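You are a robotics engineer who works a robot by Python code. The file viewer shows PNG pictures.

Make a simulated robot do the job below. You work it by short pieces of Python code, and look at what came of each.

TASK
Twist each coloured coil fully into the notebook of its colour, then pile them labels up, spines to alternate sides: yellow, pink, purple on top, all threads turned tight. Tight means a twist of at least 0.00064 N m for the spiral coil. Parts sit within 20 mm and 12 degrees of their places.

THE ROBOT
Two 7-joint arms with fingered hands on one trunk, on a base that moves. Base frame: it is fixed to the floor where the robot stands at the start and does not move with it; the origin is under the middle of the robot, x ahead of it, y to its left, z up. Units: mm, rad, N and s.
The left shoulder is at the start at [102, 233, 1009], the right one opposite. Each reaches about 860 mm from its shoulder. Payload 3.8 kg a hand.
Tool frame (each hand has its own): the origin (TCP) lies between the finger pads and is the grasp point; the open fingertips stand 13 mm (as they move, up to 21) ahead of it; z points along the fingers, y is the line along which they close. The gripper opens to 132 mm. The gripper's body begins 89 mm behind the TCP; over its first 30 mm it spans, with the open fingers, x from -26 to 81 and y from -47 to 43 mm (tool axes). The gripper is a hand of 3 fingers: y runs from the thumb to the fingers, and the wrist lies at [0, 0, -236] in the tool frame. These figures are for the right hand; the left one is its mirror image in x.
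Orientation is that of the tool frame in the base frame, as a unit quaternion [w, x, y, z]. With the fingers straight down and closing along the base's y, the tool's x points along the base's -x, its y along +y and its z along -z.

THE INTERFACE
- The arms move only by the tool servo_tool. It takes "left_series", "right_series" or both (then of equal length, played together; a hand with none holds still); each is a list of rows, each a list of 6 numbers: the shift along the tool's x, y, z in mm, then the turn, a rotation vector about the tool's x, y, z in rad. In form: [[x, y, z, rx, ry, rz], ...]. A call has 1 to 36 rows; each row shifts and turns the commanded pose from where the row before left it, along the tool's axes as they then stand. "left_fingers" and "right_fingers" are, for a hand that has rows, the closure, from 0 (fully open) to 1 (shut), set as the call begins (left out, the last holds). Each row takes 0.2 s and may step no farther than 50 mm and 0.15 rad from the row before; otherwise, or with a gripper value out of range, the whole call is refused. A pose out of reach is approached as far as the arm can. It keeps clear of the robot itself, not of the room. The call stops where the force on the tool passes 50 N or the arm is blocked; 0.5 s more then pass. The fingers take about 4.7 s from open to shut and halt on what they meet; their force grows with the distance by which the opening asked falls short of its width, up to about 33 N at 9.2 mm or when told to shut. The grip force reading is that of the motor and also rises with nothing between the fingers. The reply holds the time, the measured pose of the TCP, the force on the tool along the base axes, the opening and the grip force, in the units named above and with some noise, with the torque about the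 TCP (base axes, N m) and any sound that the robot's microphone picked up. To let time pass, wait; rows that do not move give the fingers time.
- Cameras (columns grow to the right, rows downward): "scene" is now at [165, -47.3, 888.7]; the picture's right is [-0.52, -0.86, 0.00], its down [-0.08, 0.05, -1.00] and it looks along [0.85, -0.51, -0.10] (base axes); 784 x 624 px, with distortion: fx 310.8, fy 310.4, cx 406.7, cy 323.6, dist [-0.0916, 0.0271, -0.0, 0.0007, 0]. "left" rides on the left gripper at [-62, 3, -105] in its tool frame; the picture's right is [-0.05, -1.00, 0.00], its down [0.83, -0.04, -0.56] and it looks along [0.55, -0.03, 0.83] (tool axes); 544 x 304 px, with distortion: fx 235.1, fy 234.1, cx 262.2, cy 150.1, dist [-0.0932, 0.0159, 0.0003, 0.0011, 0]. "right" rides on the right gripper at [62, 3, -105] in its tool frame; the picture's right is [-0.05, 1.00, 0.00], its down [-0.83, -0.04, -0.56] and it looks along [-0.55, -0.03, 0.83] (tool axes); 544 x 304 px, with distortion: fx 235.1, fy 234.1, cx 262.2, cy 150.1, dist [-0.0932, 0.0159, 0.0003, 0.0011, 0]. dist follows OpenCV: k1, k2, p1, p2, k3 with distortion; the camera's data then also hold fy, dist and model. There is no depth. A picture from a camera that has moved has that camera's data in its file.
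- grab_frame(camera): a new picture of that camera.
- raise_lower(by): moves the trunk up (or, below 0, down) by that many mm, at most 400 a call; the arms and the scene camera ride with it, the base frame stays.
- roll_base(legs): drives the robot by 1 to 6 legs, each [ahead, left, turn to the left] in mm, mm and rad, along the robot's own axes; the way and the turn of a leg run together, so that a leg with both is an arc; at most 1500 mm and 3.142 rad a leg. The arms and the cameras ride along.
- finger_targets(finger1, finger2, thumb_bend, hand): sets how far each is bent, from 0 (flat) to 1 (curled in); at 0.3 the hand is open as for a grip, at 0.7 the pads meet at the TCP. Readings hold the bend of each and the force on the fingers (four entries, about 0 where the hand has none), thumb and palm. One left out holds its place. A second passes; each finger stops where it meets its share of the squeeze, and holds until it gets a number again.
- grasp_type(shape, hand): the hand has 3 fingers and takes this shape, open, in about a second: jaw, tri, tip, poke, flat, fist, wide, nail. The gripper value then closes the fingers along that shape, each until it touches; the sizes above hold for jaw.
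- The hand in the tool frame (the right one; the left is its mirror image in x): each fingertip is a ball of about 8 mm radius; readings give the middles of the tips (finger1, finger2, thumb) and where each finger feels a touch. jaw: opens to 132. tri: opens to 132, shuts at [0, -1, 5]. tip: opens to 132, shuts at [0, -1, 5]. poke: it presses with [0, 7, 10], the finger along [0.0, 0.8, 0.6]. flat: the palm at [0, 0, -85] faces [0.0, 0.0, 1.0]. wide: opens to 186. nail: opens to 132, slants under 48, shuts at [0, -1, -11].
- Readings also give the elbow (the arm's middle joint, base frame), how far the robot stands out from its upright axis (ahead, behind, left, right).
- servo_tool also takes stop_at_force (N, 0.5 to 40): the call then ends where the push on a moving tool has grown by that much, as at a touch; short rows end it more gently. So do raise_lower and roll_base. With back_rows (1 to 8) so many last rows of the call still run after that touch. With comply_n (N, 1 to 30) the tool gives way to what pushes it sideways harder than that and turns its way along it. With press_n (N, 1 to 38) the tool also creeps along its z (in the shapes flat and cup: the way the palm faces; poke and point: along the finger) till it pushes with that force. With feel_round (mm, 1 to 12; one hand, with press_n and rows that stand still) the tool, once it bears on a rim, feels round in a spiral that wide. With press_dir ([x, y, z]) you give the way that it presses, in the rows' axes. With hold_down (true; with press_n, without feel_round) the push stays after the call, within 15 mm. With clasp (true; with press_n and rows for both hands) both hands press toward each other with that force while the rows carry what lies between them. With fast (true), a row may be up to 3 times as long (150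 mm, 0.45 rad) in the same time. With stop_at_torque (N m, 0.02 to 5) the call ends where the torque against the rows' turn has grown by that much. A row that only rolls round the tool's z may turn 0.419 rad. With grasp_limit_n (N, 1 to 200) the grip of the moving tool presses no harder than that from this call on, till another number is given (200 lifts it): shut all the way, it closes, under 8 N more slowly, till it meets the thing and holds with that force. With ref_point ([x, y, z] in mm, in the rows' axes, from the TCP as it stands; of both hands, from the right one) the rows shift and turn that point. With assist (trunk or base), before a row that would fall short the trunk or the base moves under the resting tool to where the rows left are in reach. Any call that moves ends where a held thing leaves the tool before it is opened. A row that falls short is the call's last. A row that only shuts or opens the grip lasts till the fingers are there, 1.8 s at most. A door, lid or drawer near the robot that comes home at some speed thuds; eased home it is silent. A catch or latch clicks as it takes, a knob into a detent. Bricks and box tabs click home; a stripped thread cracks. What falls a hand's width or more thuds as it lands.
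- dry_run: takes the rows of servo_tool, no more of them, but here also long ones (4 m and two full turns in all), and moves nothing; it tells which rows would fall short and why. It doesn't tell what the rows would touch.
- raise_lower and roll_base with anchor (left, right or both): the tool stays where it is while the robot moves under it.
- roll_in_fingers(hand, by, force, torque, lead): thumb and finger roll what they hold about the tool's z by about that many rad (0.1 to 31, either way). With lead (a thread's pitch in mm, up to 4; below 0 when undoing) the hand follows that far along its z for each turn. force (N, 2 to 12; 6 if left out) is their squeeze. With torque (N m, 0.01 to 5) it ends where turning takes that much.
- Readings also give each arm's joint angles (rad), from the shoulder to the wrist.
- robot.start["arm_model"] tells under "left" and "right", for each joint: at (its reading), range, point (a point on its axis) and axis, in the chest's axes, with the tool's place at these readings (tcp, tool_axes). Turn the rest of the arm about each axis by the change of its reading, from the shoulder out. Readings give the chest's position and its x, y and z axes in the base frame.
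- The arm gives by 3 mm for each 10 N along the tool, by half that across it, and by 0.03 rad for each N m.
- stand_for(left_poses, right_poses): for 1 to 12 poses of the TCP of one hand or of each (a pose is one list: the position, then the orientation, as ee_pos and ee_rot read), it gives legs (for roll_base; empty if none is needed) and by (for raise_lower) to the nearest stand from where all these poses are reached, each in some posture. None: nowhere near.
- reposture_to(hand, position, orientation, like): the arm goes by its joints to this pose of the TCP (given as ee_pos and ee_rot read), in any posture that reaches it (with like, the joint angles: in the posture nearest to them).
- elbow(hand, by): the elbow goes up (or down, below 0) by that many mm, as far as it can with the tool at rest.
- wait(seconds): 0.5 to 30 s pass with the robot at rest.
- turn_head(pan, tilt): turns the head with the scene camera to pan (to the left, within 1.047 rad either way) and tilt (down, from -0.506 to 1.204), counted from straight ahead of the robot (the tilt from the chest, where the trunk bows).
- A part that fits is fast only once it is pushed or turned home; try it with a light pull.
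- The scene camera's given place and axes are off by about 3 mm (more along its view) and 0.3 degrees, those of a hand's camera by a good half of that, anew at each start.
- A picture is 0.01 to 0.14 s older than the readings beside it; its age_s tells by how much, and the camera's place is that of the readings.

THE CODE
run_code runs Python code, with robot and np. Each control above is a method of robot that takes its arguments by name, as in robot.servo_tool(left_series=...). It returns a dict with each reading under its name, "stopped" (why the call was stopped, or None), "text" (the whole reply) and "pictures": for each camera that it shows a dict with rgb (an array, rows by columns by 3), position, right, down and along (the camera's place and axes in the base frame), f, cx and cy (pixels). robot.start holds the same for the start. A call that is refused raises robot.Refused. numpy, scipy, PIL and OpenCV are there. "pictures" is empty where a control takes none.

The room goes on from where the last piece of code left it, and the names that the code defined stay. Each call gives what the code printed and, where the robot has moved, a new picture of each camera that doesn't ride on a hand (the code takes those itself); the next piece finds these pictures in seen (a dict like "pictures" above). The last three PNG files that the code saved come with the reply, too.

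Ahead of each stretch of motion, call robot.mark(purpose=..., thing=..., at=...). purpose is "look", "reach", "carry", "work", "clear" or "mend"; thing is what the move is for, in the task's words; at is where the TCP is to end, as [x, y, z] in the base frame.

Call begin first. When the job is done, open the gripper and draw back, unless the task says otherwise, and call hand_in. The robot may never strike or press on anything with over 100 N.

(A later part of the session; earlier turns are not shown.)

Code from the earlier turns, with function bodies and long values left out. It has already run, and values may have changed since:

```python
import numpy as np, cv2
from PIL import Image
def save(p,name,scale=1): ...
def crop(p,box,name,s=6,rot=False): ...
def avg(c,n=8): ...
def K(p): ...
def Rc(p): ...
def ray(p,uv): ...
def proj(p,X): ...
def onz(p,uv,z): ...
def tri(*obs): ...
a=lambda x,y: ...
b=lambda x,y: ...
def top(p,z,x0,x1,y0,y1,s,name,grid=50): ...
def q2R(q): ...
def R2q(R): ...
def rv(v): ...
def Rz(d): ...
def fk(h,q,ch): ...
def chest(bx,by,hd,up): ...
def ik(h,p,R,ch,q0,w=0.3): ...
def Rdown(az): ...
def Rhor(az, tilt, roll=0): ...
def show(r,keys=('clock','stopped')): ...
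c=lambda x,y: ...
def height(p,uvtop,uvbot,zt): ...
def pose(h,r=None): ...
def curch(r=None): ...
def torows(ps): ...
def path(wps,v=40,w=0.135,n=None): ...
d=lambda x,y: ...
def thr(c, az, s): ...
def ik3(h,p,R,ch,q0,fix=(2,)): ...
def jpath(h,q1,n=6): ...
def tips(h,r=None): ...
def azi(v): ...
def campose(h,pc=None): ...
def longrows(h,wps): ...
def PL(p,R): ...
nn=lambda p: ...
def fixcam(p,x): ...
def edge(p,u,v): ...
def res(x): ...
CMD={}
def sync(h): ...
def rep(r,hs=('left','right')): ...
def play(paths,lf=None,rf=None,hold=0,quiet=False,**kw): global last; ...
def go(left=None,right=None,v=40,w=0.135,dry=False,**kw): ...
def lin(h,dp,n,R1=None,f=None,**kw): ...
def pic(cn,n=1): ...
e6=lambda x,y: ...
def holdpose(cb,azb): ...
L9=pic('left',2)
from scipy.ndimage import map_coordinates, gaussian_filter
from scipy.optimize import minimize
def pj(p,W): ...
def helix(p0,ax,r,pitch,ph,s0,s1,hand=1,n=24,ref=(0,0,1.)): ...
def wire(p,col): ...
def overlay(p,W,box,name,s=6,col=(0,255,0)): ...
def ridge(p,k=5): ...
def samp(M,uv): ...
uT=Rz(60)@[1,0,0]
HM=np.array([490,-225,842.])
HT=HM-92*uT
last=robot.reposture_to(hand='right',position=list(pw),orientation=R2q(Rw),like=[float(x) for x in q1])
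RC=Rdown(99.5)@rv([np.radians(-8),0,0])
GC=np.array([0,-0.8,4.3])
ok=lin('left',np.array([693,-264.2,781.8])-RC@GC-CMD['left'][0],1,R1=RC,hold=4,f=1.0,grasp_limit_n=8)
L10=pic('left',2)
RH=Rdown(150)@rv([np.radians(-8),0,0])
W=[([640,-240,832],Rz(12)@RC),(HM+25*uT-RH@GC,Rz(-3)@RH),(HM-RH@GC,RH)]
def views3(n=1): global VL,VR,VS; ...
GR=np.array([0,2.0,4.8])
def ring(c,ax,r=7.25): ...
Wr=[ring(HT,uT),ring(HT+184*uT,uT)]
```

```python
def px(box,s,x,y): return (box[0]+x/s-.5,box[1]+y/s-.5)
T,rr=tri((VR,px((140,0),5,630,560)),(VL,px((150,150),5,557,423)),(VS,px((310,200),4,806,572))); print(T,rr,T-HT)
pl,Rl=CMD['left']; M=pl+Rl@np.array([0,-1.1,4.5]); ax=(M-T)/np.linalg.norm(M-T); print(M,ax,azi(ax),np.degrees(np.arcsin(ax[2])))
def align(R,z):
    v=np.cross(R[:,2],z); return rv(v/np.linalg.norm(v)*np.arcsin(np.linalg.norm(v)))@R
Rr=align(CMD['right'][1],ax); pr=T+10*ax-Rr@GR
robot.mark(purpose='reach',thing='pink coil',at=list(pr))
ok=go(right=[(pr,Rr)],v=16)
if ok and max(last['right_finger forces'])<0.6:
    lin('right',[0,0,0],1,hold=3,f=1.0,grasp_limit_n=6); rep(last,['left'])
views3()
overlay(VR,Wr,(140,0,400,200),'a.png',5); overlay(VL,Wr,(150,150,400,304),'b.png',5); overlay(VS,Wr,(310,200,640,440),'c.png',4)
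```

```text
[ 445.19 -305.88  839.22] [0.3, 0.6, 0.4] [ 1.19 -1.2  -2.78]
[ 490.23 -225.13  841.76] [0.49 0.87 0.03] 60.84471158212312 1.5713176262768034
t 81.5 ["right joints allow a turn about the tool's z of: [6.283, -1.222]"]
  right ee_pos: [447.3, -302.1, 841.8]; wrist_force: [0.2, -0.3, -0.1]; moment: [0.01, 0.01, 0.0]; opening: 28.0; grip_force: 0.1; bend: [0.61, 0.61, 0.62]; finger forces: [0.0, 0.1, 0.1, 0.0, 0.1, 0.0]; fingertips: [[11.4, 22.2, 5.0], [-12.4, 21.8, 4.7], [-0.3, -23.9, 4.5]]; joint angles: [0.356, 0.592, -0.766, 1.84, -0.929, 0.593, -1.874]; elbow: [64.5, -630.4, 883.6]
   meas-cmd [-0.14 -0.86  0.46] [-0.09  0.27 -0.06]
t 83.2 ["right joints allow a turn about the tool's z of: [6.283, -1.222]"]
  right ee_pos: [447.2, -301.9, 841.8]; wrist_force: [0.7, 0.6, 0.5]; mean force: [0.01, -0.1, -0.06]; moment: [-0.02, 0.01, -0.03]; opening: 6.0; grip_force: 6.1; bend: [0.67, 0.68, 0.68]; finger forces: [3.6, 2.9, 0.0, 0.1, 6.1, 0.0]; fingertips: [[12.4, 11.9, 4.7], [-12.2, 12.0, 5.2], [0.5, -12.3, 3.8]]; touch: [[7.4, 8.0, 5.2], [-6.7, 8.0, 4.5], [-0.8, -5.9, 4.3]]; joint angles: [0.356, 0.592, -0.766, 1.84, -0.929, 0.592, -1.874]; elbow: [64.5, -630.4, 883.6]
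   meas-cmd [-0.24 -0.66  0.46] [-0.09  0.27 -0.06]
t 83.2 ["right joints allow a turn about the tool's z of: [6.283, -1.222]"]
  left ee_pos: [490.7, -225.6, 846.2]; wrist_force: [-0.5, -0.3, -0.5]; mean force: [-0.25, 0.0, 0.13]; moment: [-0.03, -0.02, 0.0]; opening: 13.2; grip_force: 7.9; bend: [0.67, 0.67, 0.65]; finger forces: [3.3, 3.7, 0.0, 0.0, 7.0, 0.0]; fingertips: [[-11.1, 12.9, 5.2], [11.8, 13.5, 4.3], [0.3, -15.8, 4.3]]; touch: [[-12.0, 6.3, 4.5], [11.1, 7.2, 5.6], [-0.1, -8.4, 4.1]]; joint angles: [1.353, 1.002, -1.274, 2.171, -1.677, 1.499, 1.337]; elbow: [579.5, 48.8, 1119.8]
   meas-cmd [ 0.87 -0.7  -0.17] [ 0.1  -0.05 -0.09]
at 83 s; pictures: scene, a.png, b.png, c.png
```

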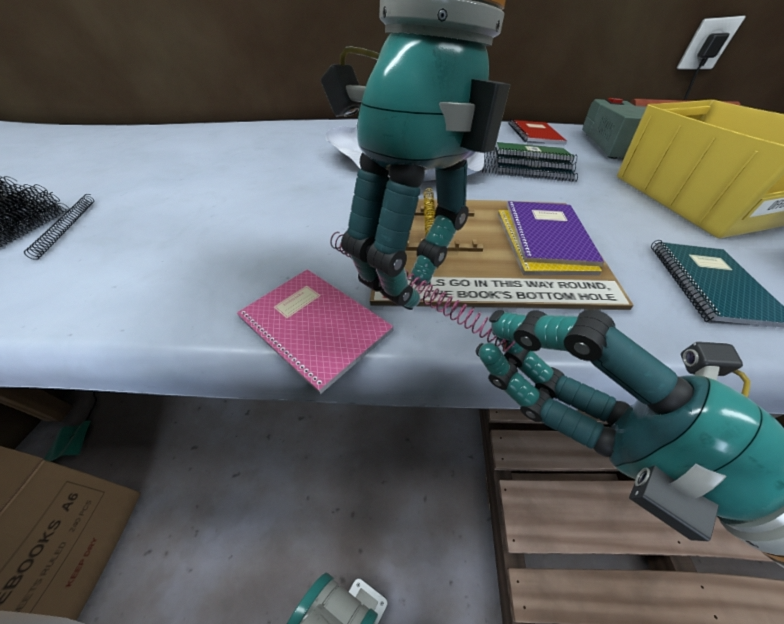

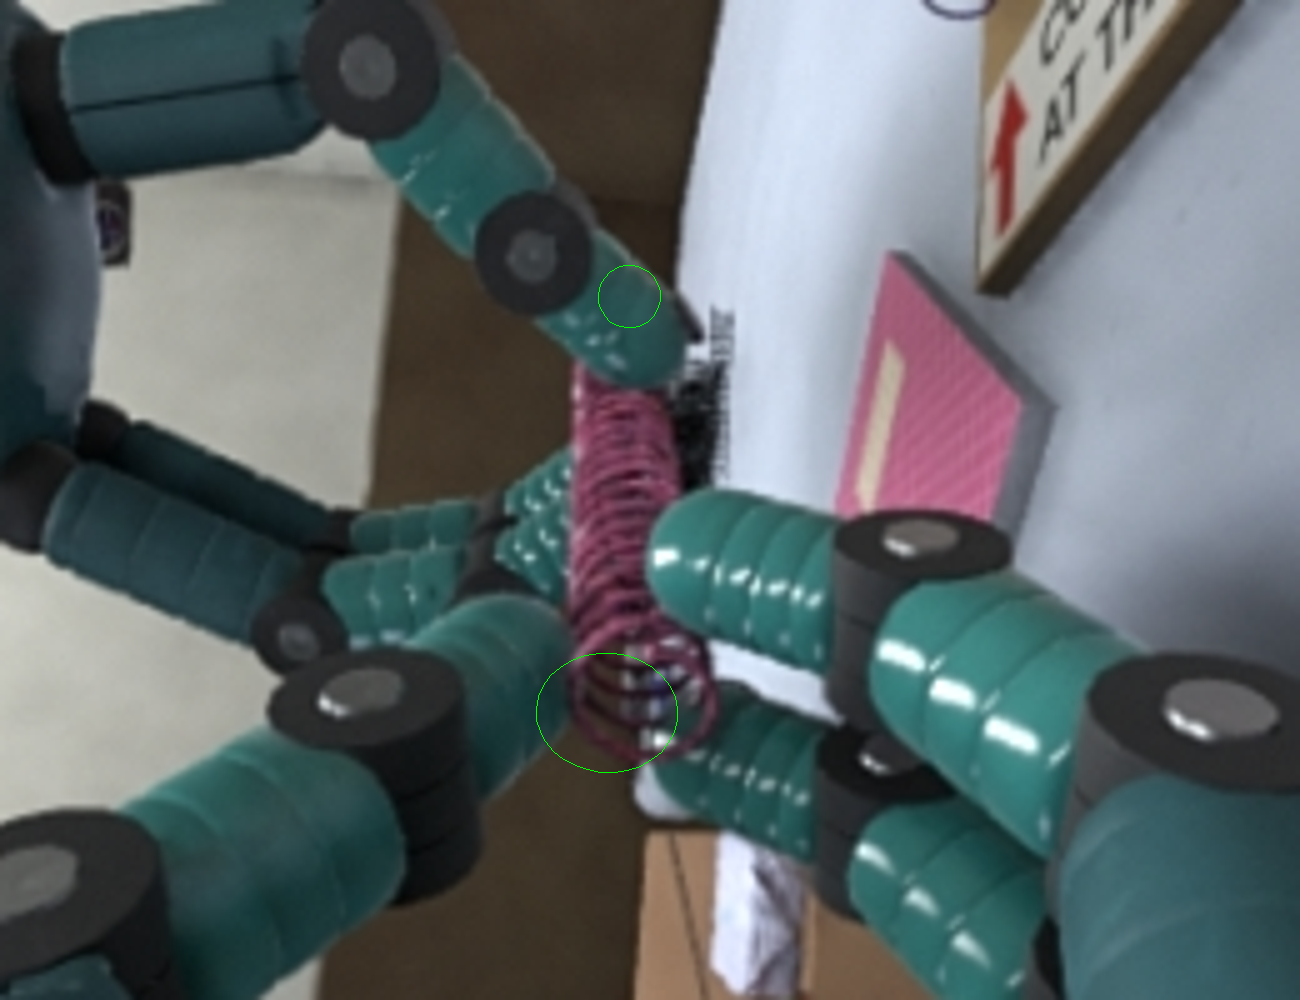

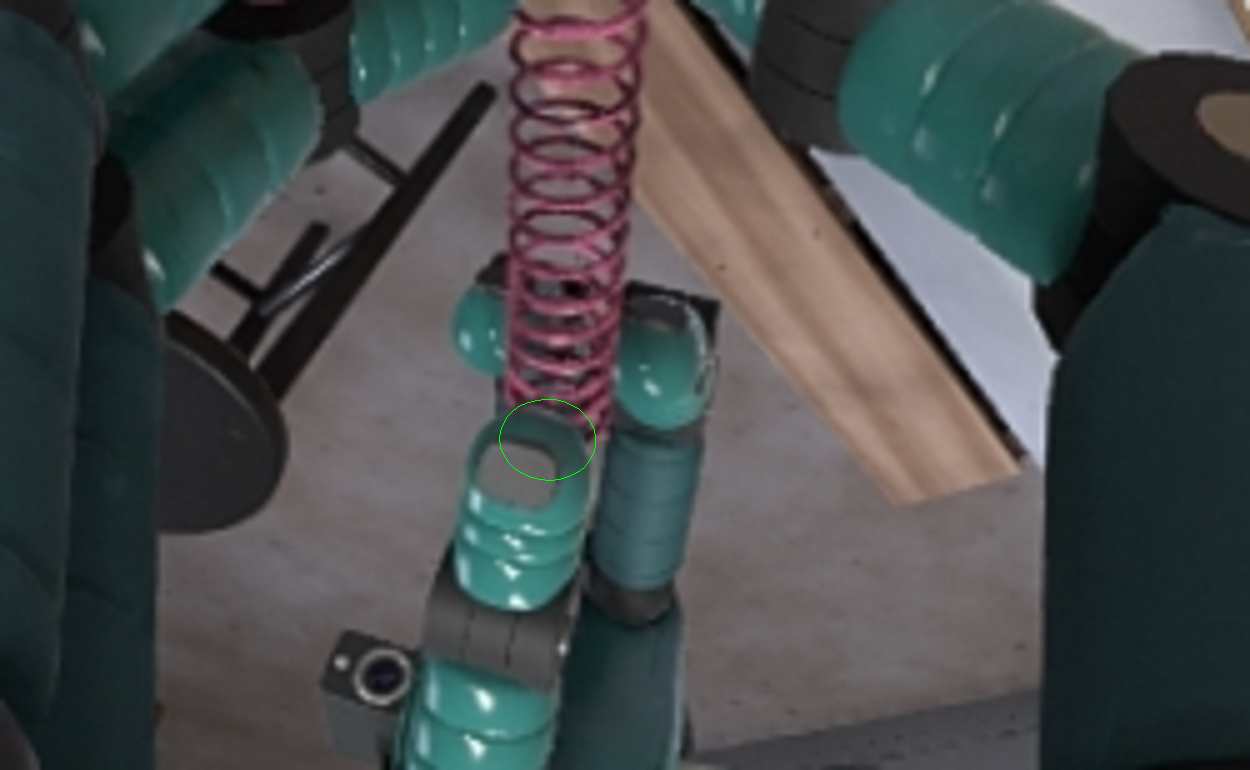

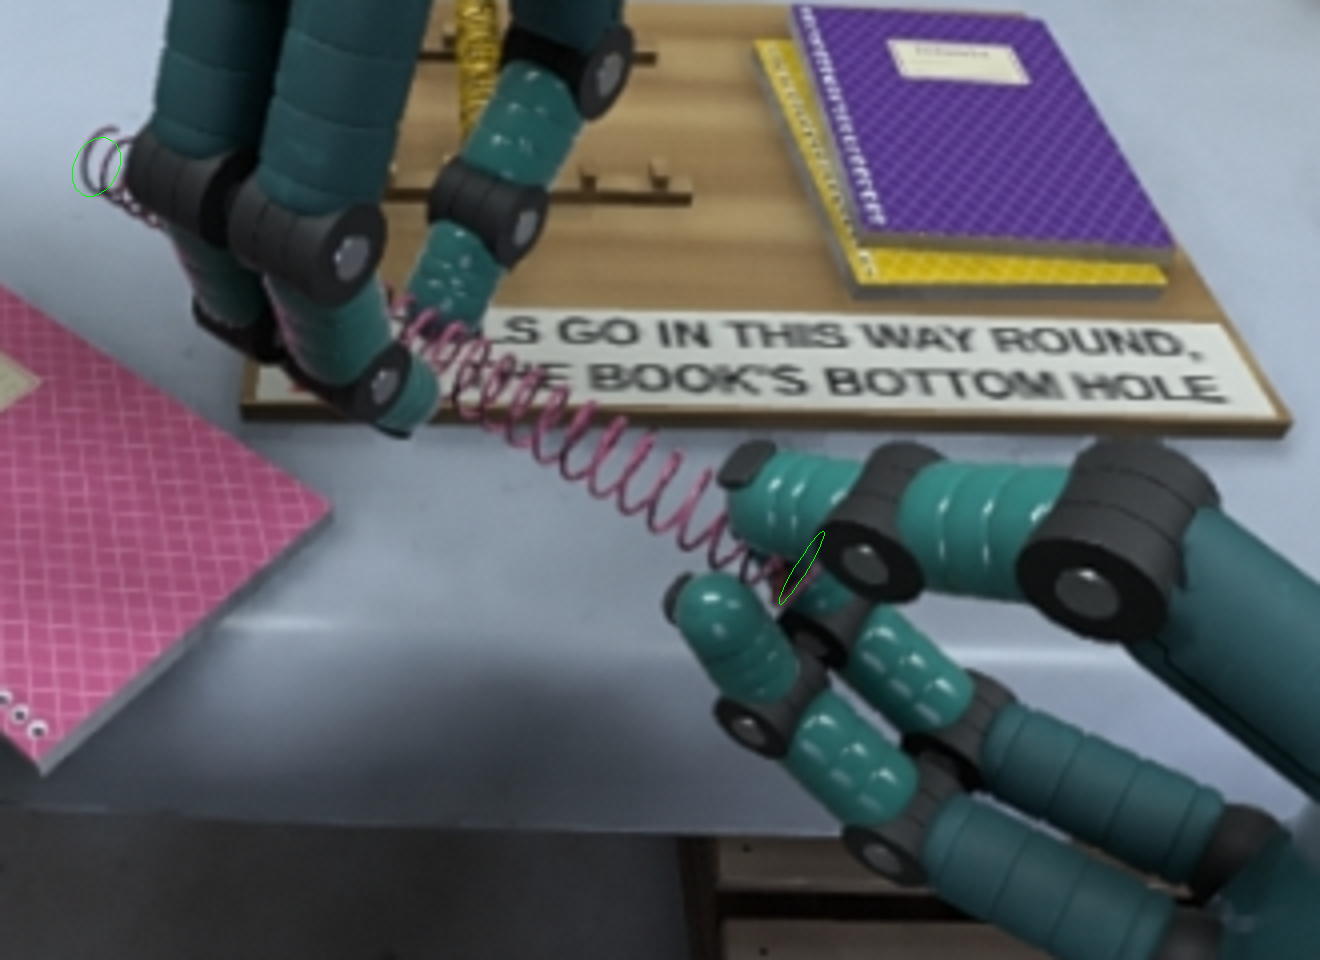

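```python
robot.mark(purpose='clear',thing='pink coil',at=list(CMD['left'][0]+[0,0,26]))
p,R=CMD['left']
play({'left':[(p+[0,0,z],R) for z in (0,0,2,12,26)]},lf=0.47)
views3(2); rep(last,['right'])
save(VR,'a.png',3); overlay(VS,Wr,(310,200,640,440),'c.png',4)
```

```text
t 85.9 ["left joints allow a turn about the tool's z of: [4.363, -1.571]"]
  left ee_pos: [490.8, -226.5, 870.6]; wrist_force: [0.0, -0.9, 0.0]; moment: [0.0, -0.02, 0.01]; opening: 98.4; grip_force: 0.1; bend: [0.4, 0.4, 0.41]; finger forces: [0.0, 0.0, 0.0, 0.1, 0.0, 0.0]; fingertips: [[-12.2, 56.8, 4.9], [11.3, 56.7, 6.4], [0.3, -58.4, 4.3]]; joint angles: [1.391, 1.025, -1.236, 2.194, -1.613, 1.531, 1.344]; elbow: [579.7, 49.4, 1135.0]
   meas-cmd [ 0.97 -1.6  -1.77] [-0.06 -0.   -0.24]
t 85.9 ["left joints allow a turn about the tool's z of: [4.363, -1.571]"]
  right ee_pos: [447.1, -302.0, 841.7]; wrist_force: [-0.4, -0.6, -0.6]; moment: [-0.03, -0.01, 0.01]; opening: 5.9; grip_force: 6.1; bend: [0.67, 0.68, 0.68]; finger forces: [3.7, 2.9, 0.1, 0.0, 5.9, 0.0]; fingertips: [[12.4, 11.9, 4.7], [-12.4, 11.0, 5.9], [0.5, -12.3, 3.8]]; touch: [[7.5, 7.4, 4.4], [-6.3, 7.5, 5.3], [-0.1, -5.4, 4.4]]; joint angles: [0.356, 0.592, -0.766, 1.84, -0.929, 0.592, -1.874]; elbow: [64.5, -630.4, 883.6]
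   meas-cmd [-0.34 -0.76  0.36] [-0.09  0.27 -0.06]
at 86 s; pictures: scene, a.png, c.png
```

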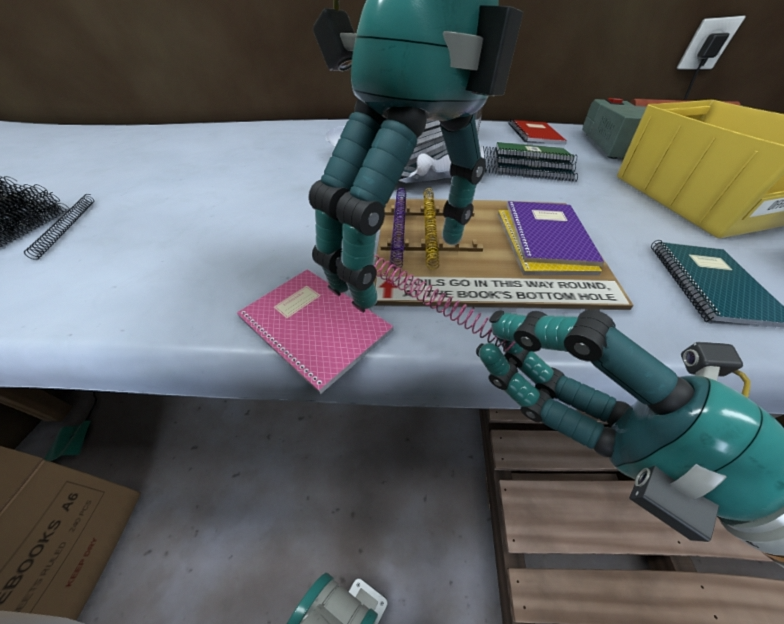

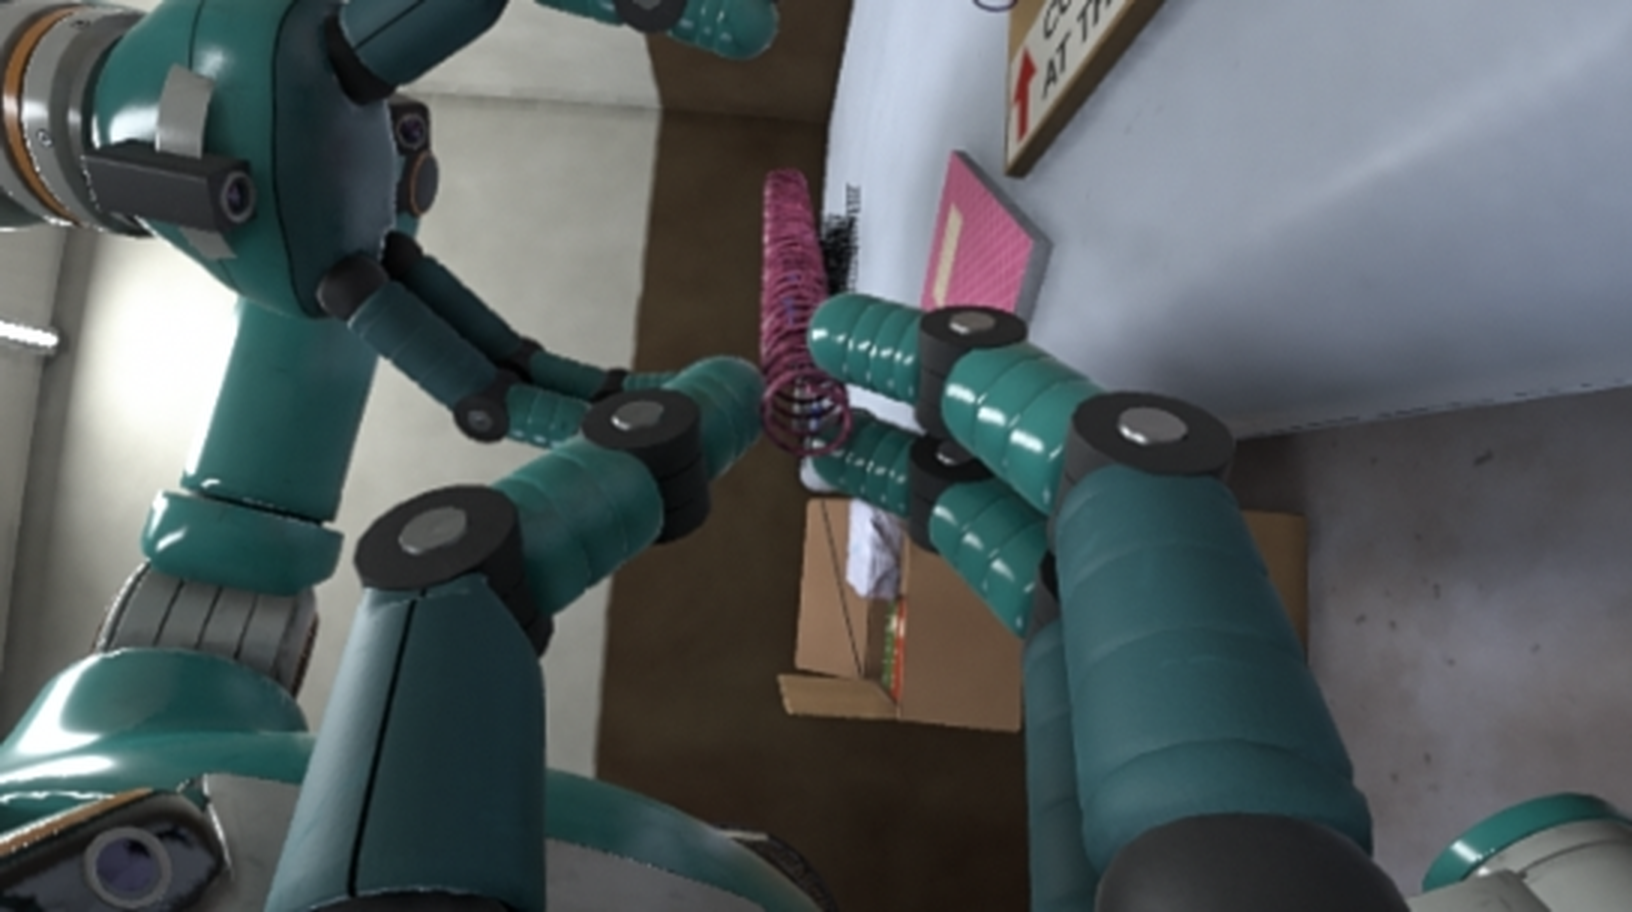

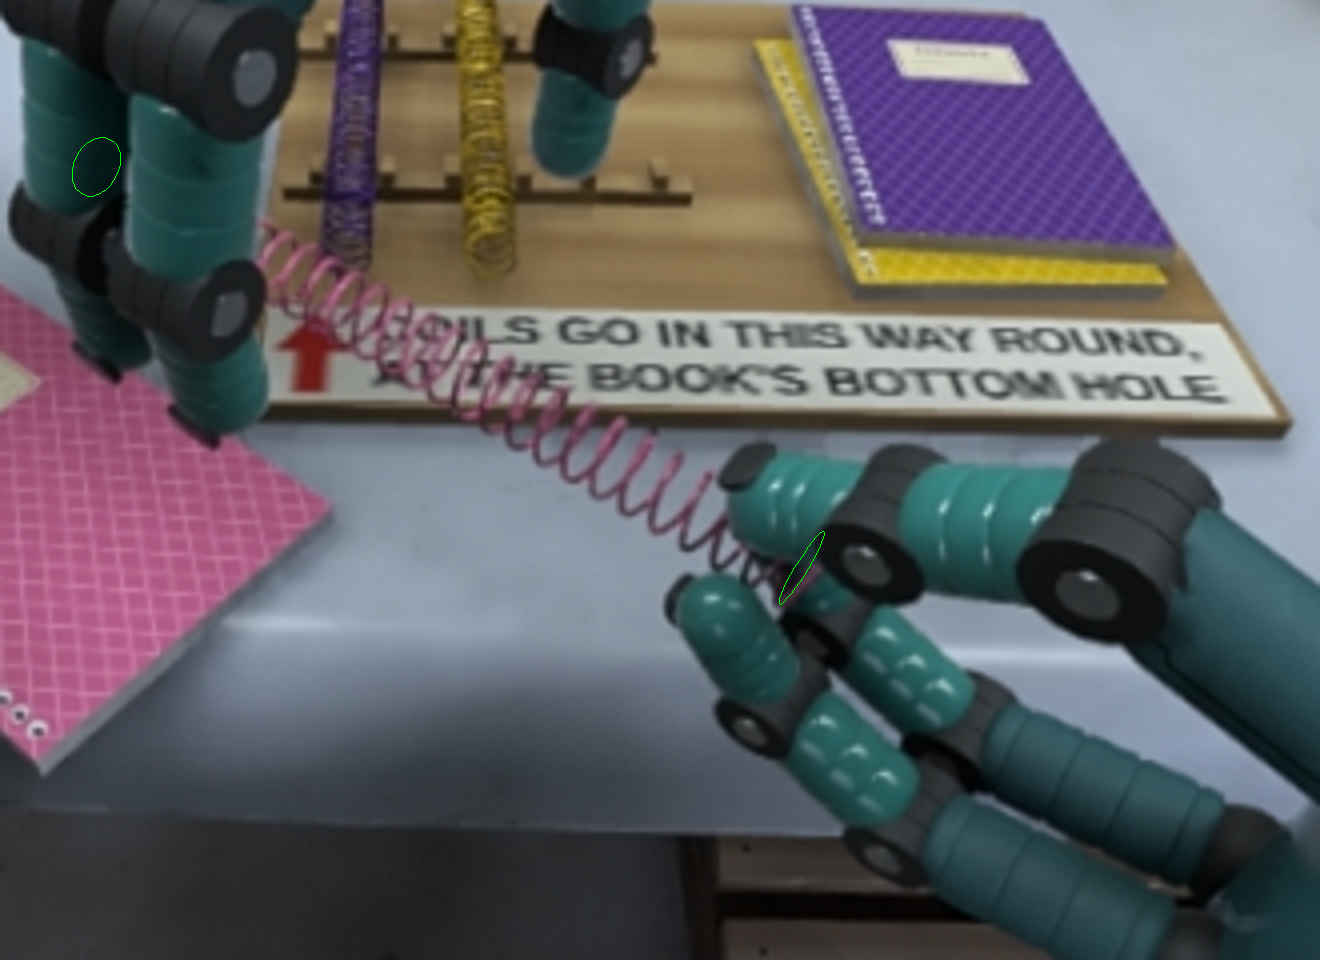

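```python
ZT=767.2
cs=[onz(L9,d(*q),ZT) for q in [(1027,638),(1197,298),(376,201),(463,590)]]
print(np.array(cs),[np.linalg.norm(cs[i]-cs[i-1]).round(1) for i in range(4)],azi(cs[3]-cs[0]),azi(cs[2]-cs[1]))
azb=60.2; uT=Rz(azb)@[1,0,0]; sT=np.cross([0,0,1],uT)
E=(cs[0]+np.array([420.2,-159.1,ZT]))/2+2.5*sT-[0,0,3.25]; print(E)
GR=np.array([0,2.7,4.8]); TIP=np.array([0,2.7,179.])
Rs=align(CMD['right'][1],uT)@rv([0,0,-0.75]); ps_=E-12*uT-Rs@TIP
ph,Rh=holdpose(np.mean(cs,0),azb); Rh=Rh@rv([np.radians(-0.5),0,0])
robot.mark(purpose='carry',thing='pink coil',at=list(ps_))
p,R=CMD['left']; pr,Rr=CMD['right']
WL=[(p+[12,25,-4],Rdown(112)),(ph+[0,0,25],Rz(8)@Rh),(ph+[0,0,3],Rh)]
WR=[(ps_+[12,0,45],Rr@rv([0,0,-0.5])),(ps_,Rs)]
if go(left=WL,right=WR,dry=True):
    if go(left=WL,right=WR):
        robot.mark(purpose='work',thing='pink notebook',at=list(ph))
        lin('left',[0,0,-2.5],1,hold=5,press_n=7,hold_down=True)
views3(3)
Wr=[ring(E-12*uT,uT),np.array([E-60*uT,E+148*uT])]
overlay(VR,Wr,(200,20,330,110),'a.png',10); overlay(VL,Wr,(290,170,420,250),'b.png',10); overlay(VS,Wr,(280,350,400,450),'c.png',10)
```

```text
[[ 419.49 -156.53  767.2 ]
 [ 504.55 -205.63  767.2 ]
 [ 577.97  -79.58  767.2 ]
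 [ 493.39  -30.76  767.2 ]] [np.float64(145.9), np.float64(98.2), np.float64(145.9), np.float64(97.7)] 59.56189536342097 59.77950135224078
[ 417.68 -156.57  763.95]
13 every row is in reach
left fingertips at the last pose, as now bent (base frame): [[560.0, -86.0, 777.0], [539.0, -75.0, 778.0], [499.0, -184.0, 777.0]]
right fingertips at the last pose, as now bent (base frame): [[337.0, -325.0, 767.0], [324.0, -317.0, 749.0], [314.0, -313.0, 773.0]]
t 89.1 ["left joints allow a turn about the tool's z of: [2.618, -3.665]", "right joints allow a turn about the tool's z of: [6.283, -0.175]"]
  left ee_pos: [524.7, -131.4, 782.4]; wrist_force: [0.0, 0.6, 0.2]; moment: [-0.01, 0.0, 0.03]; opening: 98.9; grip_force: 0.0; bend: [0.4, 0.4, 0.4]; finger forces: [0.5, 0.0, 0.0, 0.0, 0.4, 0.1]; fingertips: [[-12.2, 56.8, 4.9], [11.3, 56.7, 6.4], [0.2, -58.0, 4.5]]; touch: [[-16.4, 61.5, 13.9], -, [-4.9, -63.9, 12.4]]; joint angles: [1.192, 1.272, -1.4, 2.22, -1.892, 1.258, -0.346]; elbow: [546.6, 138.3, 1129.8]
   meas-cmd [ 1.06 -0.23 -0.9 ] [ 0.11  0.   -0.09]
  right ee_pos: [320.9, -320.8, 765.9]; wrist_force: [0.0, 0.8, -0.3]; moment: [0.04, 0.01, -0.05]; opening: 5.9; grip_force: 5.6; bend: [0.67, 0.68, 0.68]; finger forces: [3.7, 2.9, 0.0, 0.0, 5.8, 0.0]; fingertips: [[12.4, 11.9, 4.7], [-12.4, 11.0, 5.9], [0.5, -12.3, 3.8]]; touch: [[7.9, 8.1, 5.3], [-7.2, 7.9, 5.1], [-1.0, -5.0, 3.9]]; joint angles: [-0.082, 0.545, -0.557, 1.827, -1.037, 0.89, -2.859]; elbow: [-66.8, -573.2, 881.5]
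   meas-cmd [-0.03  0.47  0.26] [-0.02  0.09 -0.05]
t 90.6 ["left joints allow a turn about the tool's z of: [2.618, -3.665]"]
  left ee_pos: [526.0, -132.3, 781.4]; wrist_force: [0.1, 0.1, 10.3]; mean force: [-0.45, 0.72, 7.58]; still pressing with: 7; moment: [-0.04, -0.08, 0.0]; opening: 98.7; grip_force: 0.1; bend: [0.4, 0.4, 0.4]; finger forces: [4.4, 0.0, 0.0, 0.1, 4.8, 0.0]; fingertips: [[-12.0, 57.8, 4.7], [11.3, 56.7, 6.4], [0.2, -58.0, 4.5]]; touch: [[-16.0, 61.9, 13.4], -, [-4.9, -64.2, 13.0]]; joint angles: [1.189, 1.272, -1.398, 2.218, -1.897, 1.255, -0.346]; elbow: [545.8, 137.0, 1124.7]
   meas-cmd [ 0.3  -0.13  0.39] [ 0.01  0.01 -0.09]
at 91 s; pictures: scene, a.png, b.png, c.png
```

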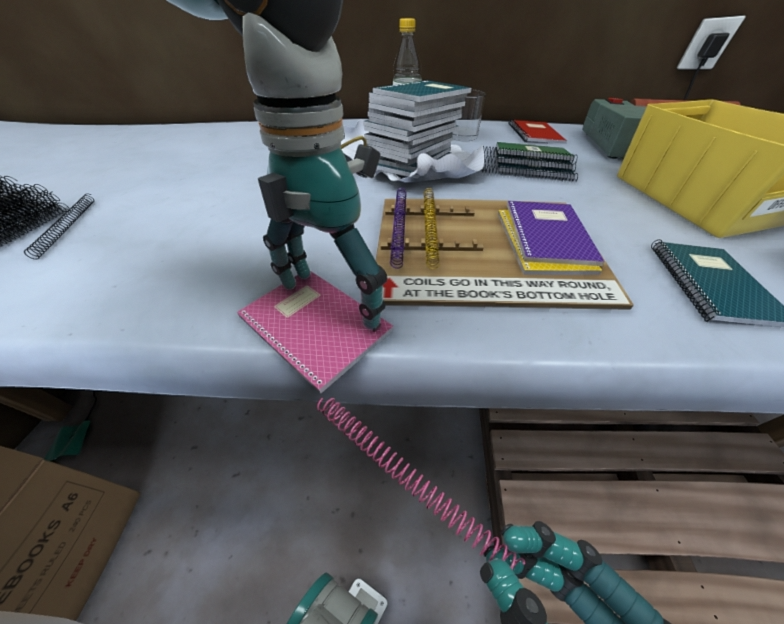

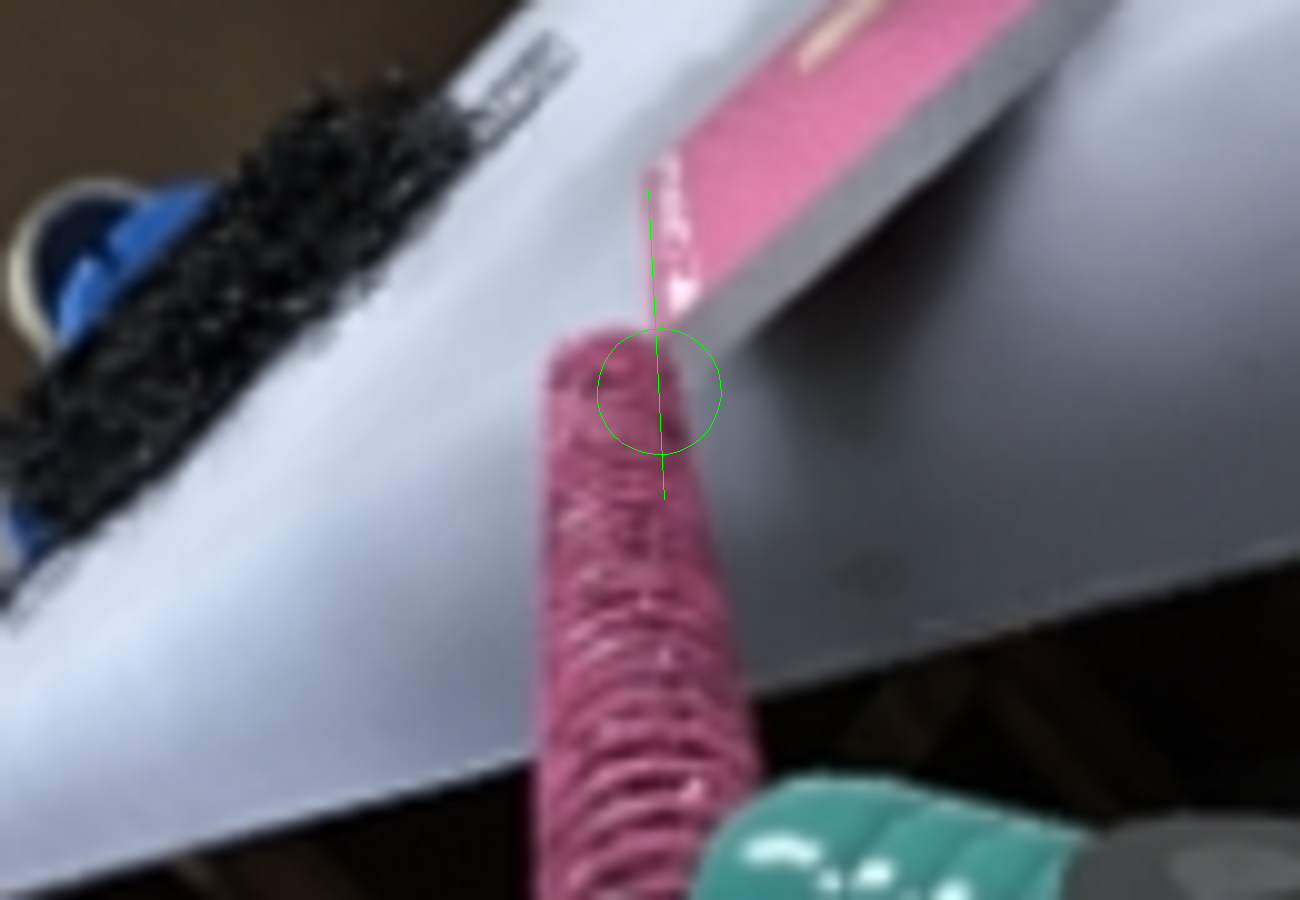

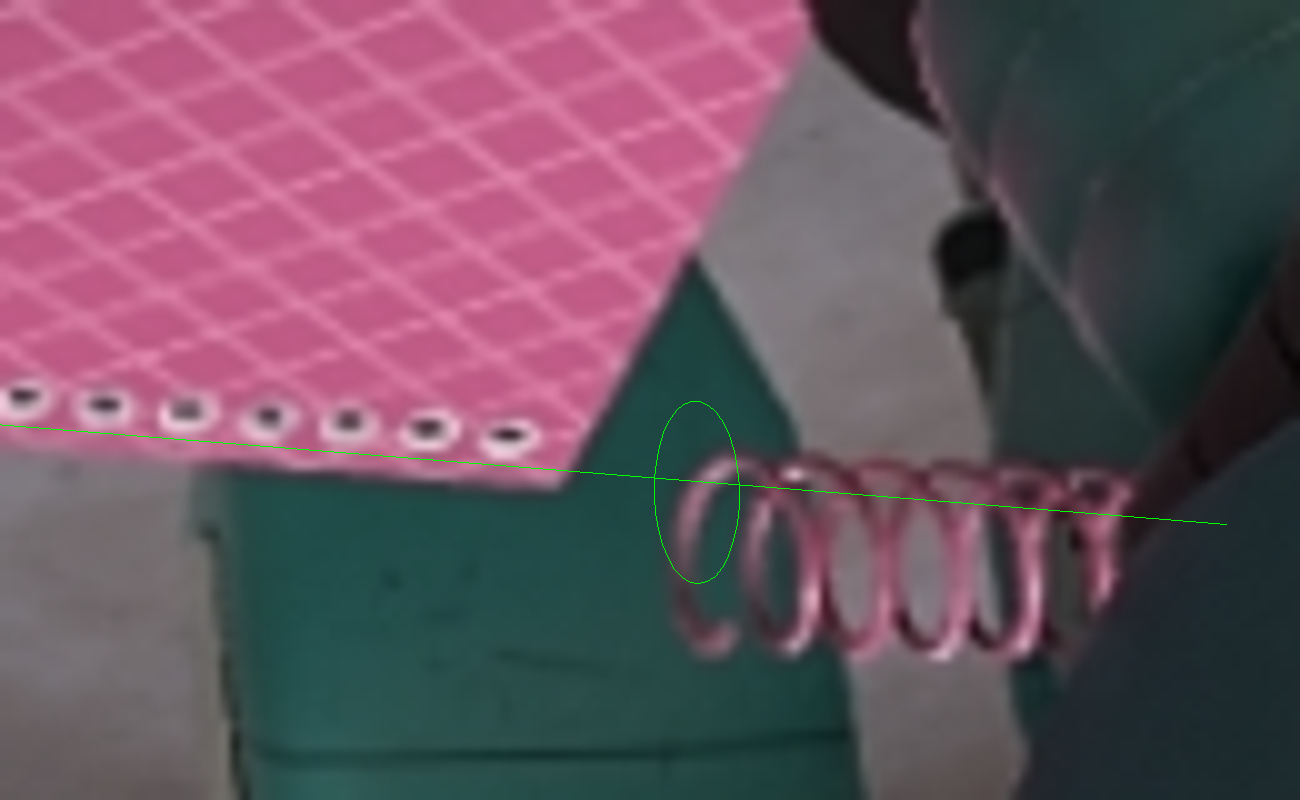

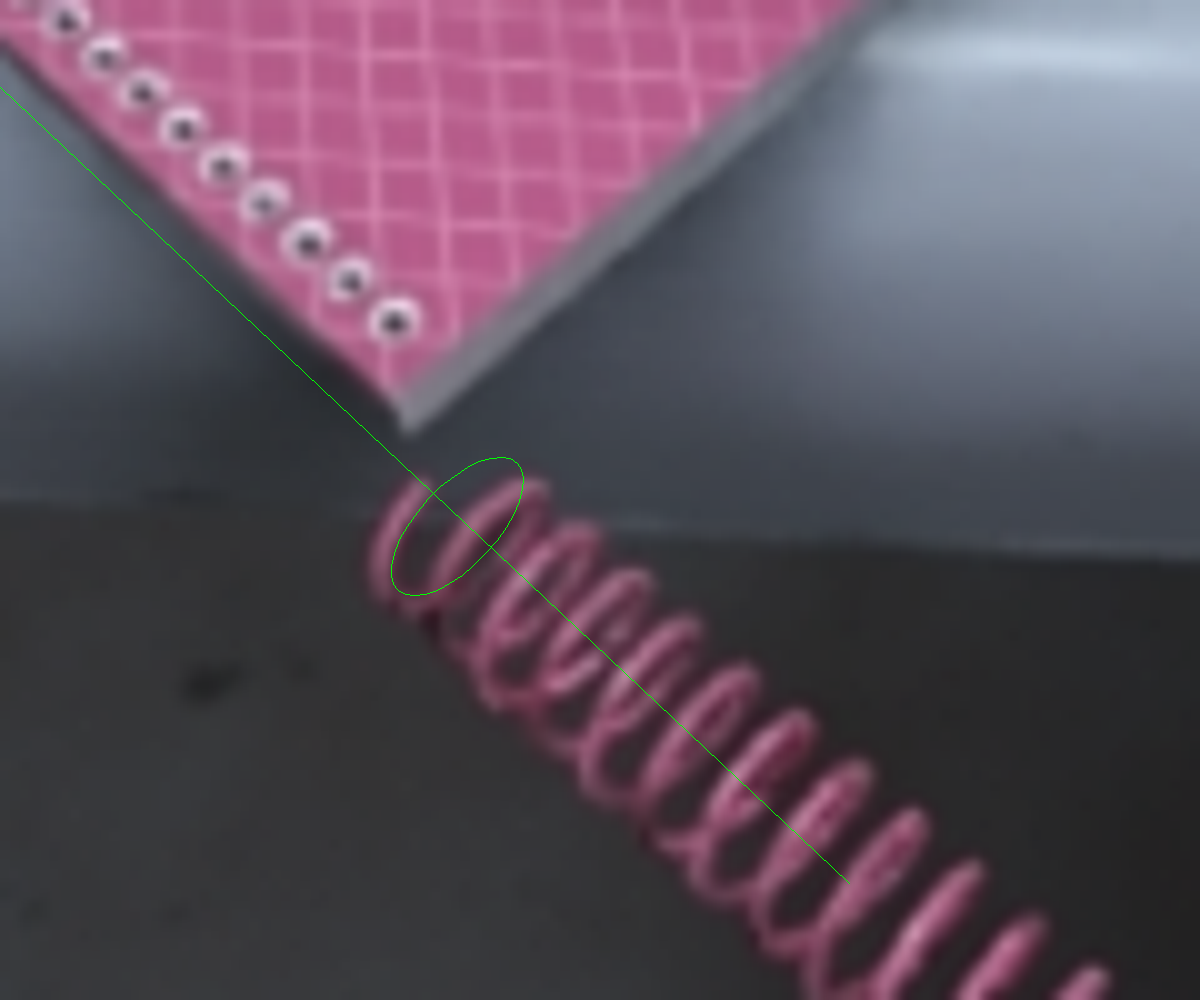

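```python
def reg(p,X,uv):
    o,dd=ray(p,uv); q=dict(p); v=X-o; q['position']=o+(v-dd*(v@dd)); return q
C0=E-2.5*sT+[0,0,3.25]
BF=np.stack([uT,sT,[0,0,1.]],1)
oR,oL,oS=px((200,20),10,657,337),px((290,170),10,560,490),px((280,350),10,400,402)
print([(pj(v,C0[None])[0]-o).round(1) for v,o in [(VR,oR),(VL,oL),(VS,oS)]]); X,rr=tri((VR,oR),(VL,oL),(VS,oS)); print(BF.T@(X-C0),rr)
vr,vl,vs=reg(VR,C0,oR),reg(VL,C0,oL),reg(VS,C0,oS)
def fitcoil(vws,col,tip0,grip,rngs,dbg=False):
    ms=[gaussian_filter(wire2(v,col),0.6) for v in vws]
    def sc(x):
        tp=tip0+BF@x[:3]; ax=tp-(grip+BF@[0,x[4],0]); 
        return -sum(samp(M,pj(v,helix(tp,ax,7.25,6.35,x[3],*rg,n=30))).mean() for v,M,rg in zip(vws,ms,rngs))
    rs=[minimize(sc,[0,0,0,ph_,0],method='Nelder-Mead',options=dict(initial_simplex=np.array([0,0,0,ph_,0])+np.vstack([np.zeros(5),np.diag([1,1,1,.4,1])]))) for ph_ in np.arange(0,6.28,1.05)]
    if dbg:
        for s in rs: print(round(s.fun,2),s.x)
    b=min(rs,key=lambda s:s.fun).x; return tip0+BF@b[:3],b[3],grip+BF@[0,b[4],0]
def wire2(p,col):
    I=p['rgb'].astype(float); R_,G,B_=I[...,0],I[...,1],I[...,2]
    return np.clip({'pink':R_-G,'purple':B_-G,'yellow':(R_+G)/2-B_}[col],0,70)
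pr,Rr=CMD['right']; grip=pr+Rr@GR
tp,ph_,g2=fitcoil([vl,vs],'pink',E+BF@[-12,4,3.5],grip,[(-30,0),(-120,0)],True)
print(BF.T@(tp-E),np.degrees(ph_),Rr.T@(tp-pr))
Hx=helix(tp,tp-g2,7.25,6.35,ph_,-60,0)
overlay(vr,ring(tp,uT,8),(200,20,330,110),'a.png',7); overlay(vl,Hx,(290,170,420,250),'b.png',10); overlay(vs,Hx,(280,350,400,450),'c.png',10)
```

```text
[array([-0.1, -0.1]), array([1.6, 0.7]), array([-1.6,  0.6])]
[ 0.5  -0.49 -0.48] [0.6, 0.8, 1.2]
-81.79 [-1.74 -2.3   1.83 -1.22  2.52]
-81.79 [-1.69 -2.29  1.84 -1.17  2.61]
-81.77 [-1.95 -2.29  1.8  -1.43  2.51]
-81.77 [-1.91 -2.29  1.85 -1.38  2.61]
-71.8 [-10.9    4.68  -4.14  -4.54  -4.02]
-81.79 [-1.69 -2.29  1.85  5.11  2.63]
[-13.74   1.7    5.33] -69.83859894196026 [  3.1   -1.96 177.26]
at 91 s; pictures: a.png, b.png, c.png
```

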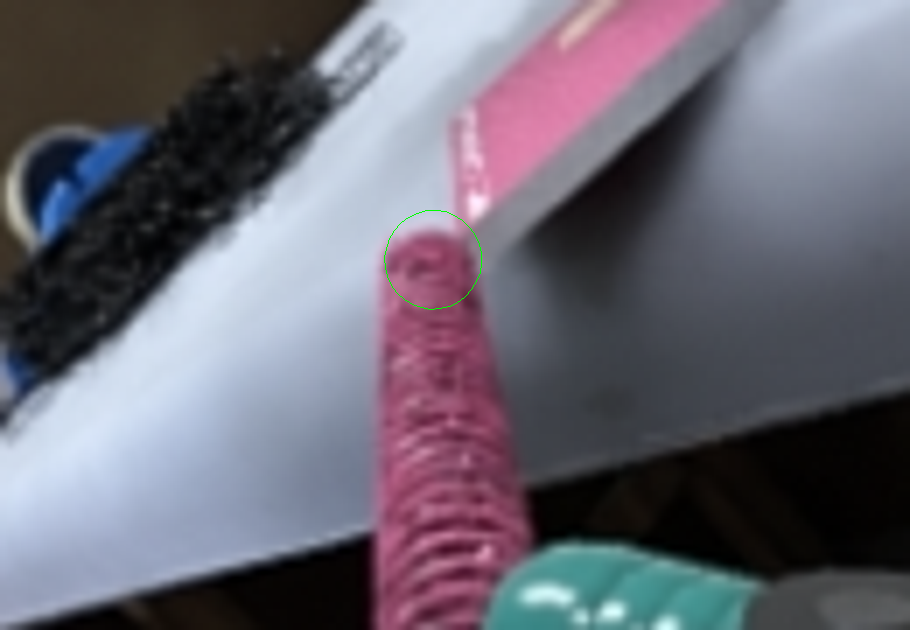

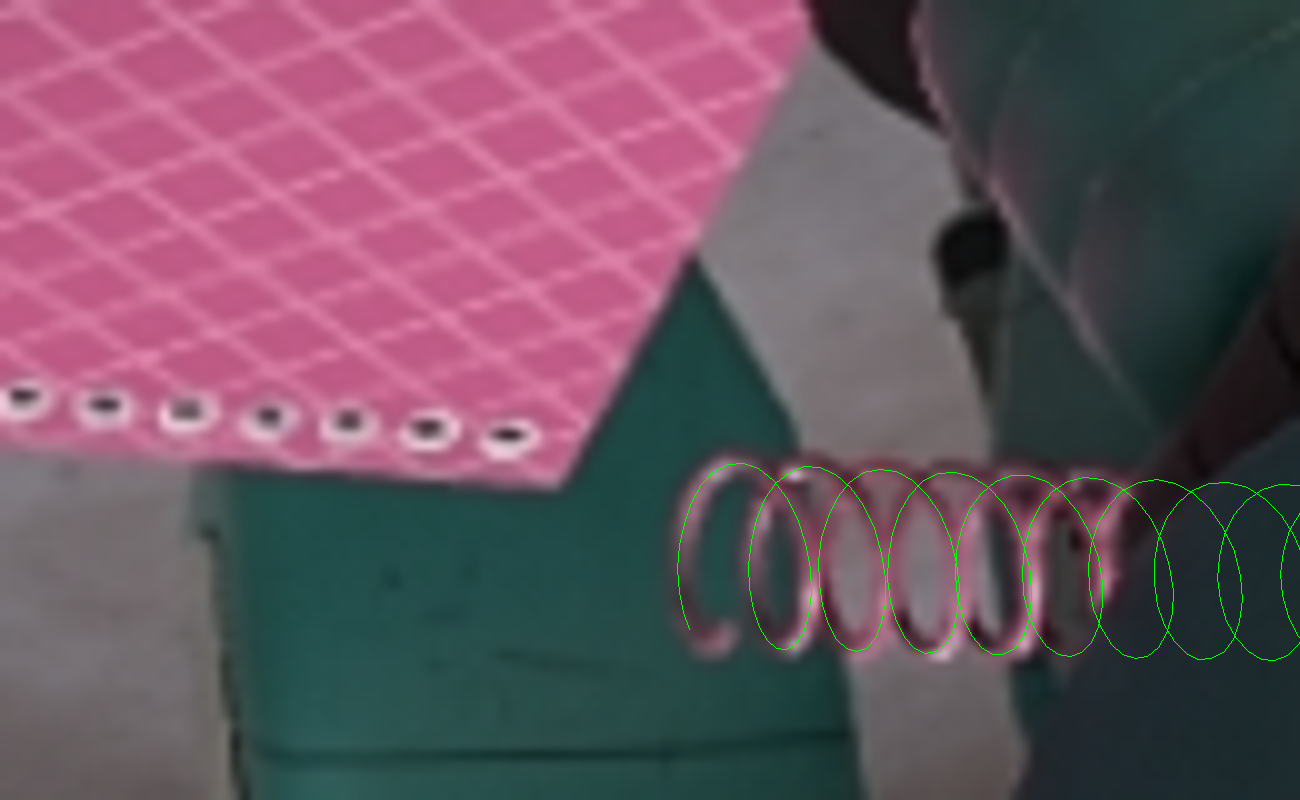

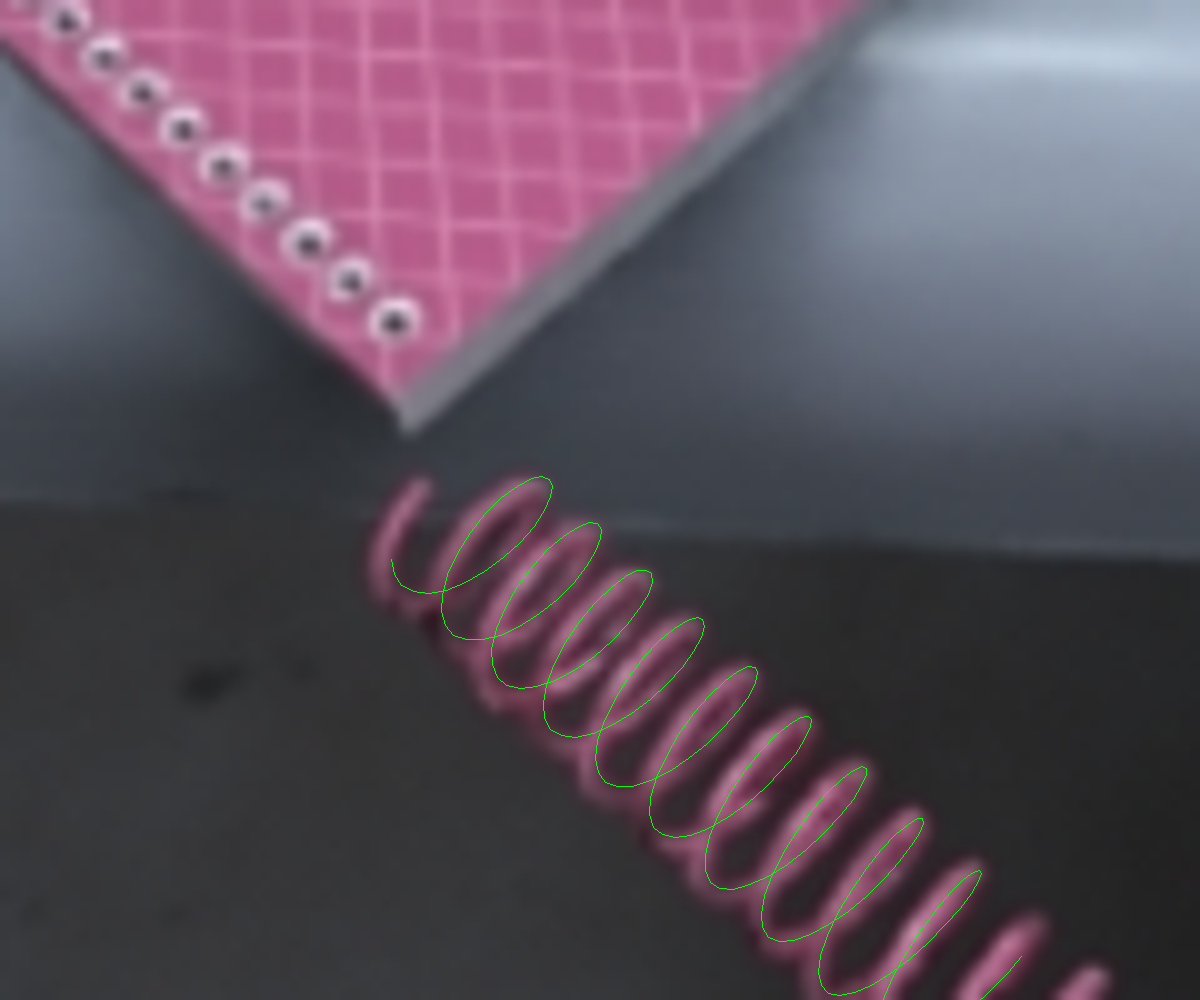

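```python
tp=E+BF@[-12.1,3.1,4.1]; TIP=Rr.T@(tp-pr); print(TIP)
def coilpose(depth,R):
    a_=R@(TIP-GR); a_/=np.linalg.norm(a_); v=np.cross(a_,uT); R=rv(v)@R
    return E+depth*uT-R@TIP,R
robot.mark(purpose='work',thing='pink coil',at=list(E-30*uT))
p1,R1=coilpose(-3,Rr); p2,_=coilpose(0,Rr)
play({'right':[CMD['right'],((pr+p1)/2,R1),(p1,R1),((p1+p2)/2,R1),(p2,R1)]},hold=2); DEP=0.
def look(dep,n=2):
    views3(n); vr,vl,vs=[dict(v,position=v['position']+o) for v,o in zip((VR,VL,VS),OFF)]
    Wr=[ring(E+dep*uT,uT),np.array([E-60*uT,E+148*uT])]
    ims=[overlay(vr,Wr,(215,15,315,115),None,6),overlay(vl,Wr,(300,170,410,270),None,6),overlay(vs,Wr,(280,340,380,440),None,6)]
    im=Image.new('RGB',(sum(i.width for i in ims),600)); x=0
    for i in ims: im.paste(i,(x,0)); x+=i.width
    im.save('a.png')
OFF=[np.zeros(3),vl['position']-VL['position'],vs['position']-VS['position']]
def frc(): print('F right',BF.T@np.array(last.get('right_mean force',last['right_wrist_force'])),'left',BF.T@np.array(last.get('left_mean force',last['left_wrist_force'])))
look(0); frc()
```

```text
[  1.26  -2.28 178.9 ]
t 92.0 ["right joints allow a turn about the tool's z of: [6.283, -0.175]"]
  right ee_pos: [325.4, -309.7, 765.6]; wrist_force: [0.4, 1.0, 0.1]; mean force: [-0.4, -0.18, 0.4]; moment: [0.01, -0.01, 0.0]; opening: 6.0; grip_force: 6.3; bend: [0.68, 0.68, 0.68]; finger forces: [4.5, 2.4, 0.0, 0.1, 6.0, 0.0]; fingertips: [[12.4, 11.9, 4.7], [-12.3, 12.1, 4.8], [0.5, -12.3, 3.8]]; touch: [[7.8, 7.2, 5.0], [-7.0, 8.0, 5.4], [-1.8, -4.9, 3.5]]; joint angles: [-0.079, 0.538, -0.583, 1.854, -1.084, 0.827, -2.819]; elbow: [-65.0, -568.4, 880.9]
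   meas-cmd [-1.47  1.02 -0.15] [0.06 0.17 0.16]
F right [-0.35  0.26  0.4 ] left [0.43 0.66 7.65]
at 92 s; pictures: scene, a.png
```

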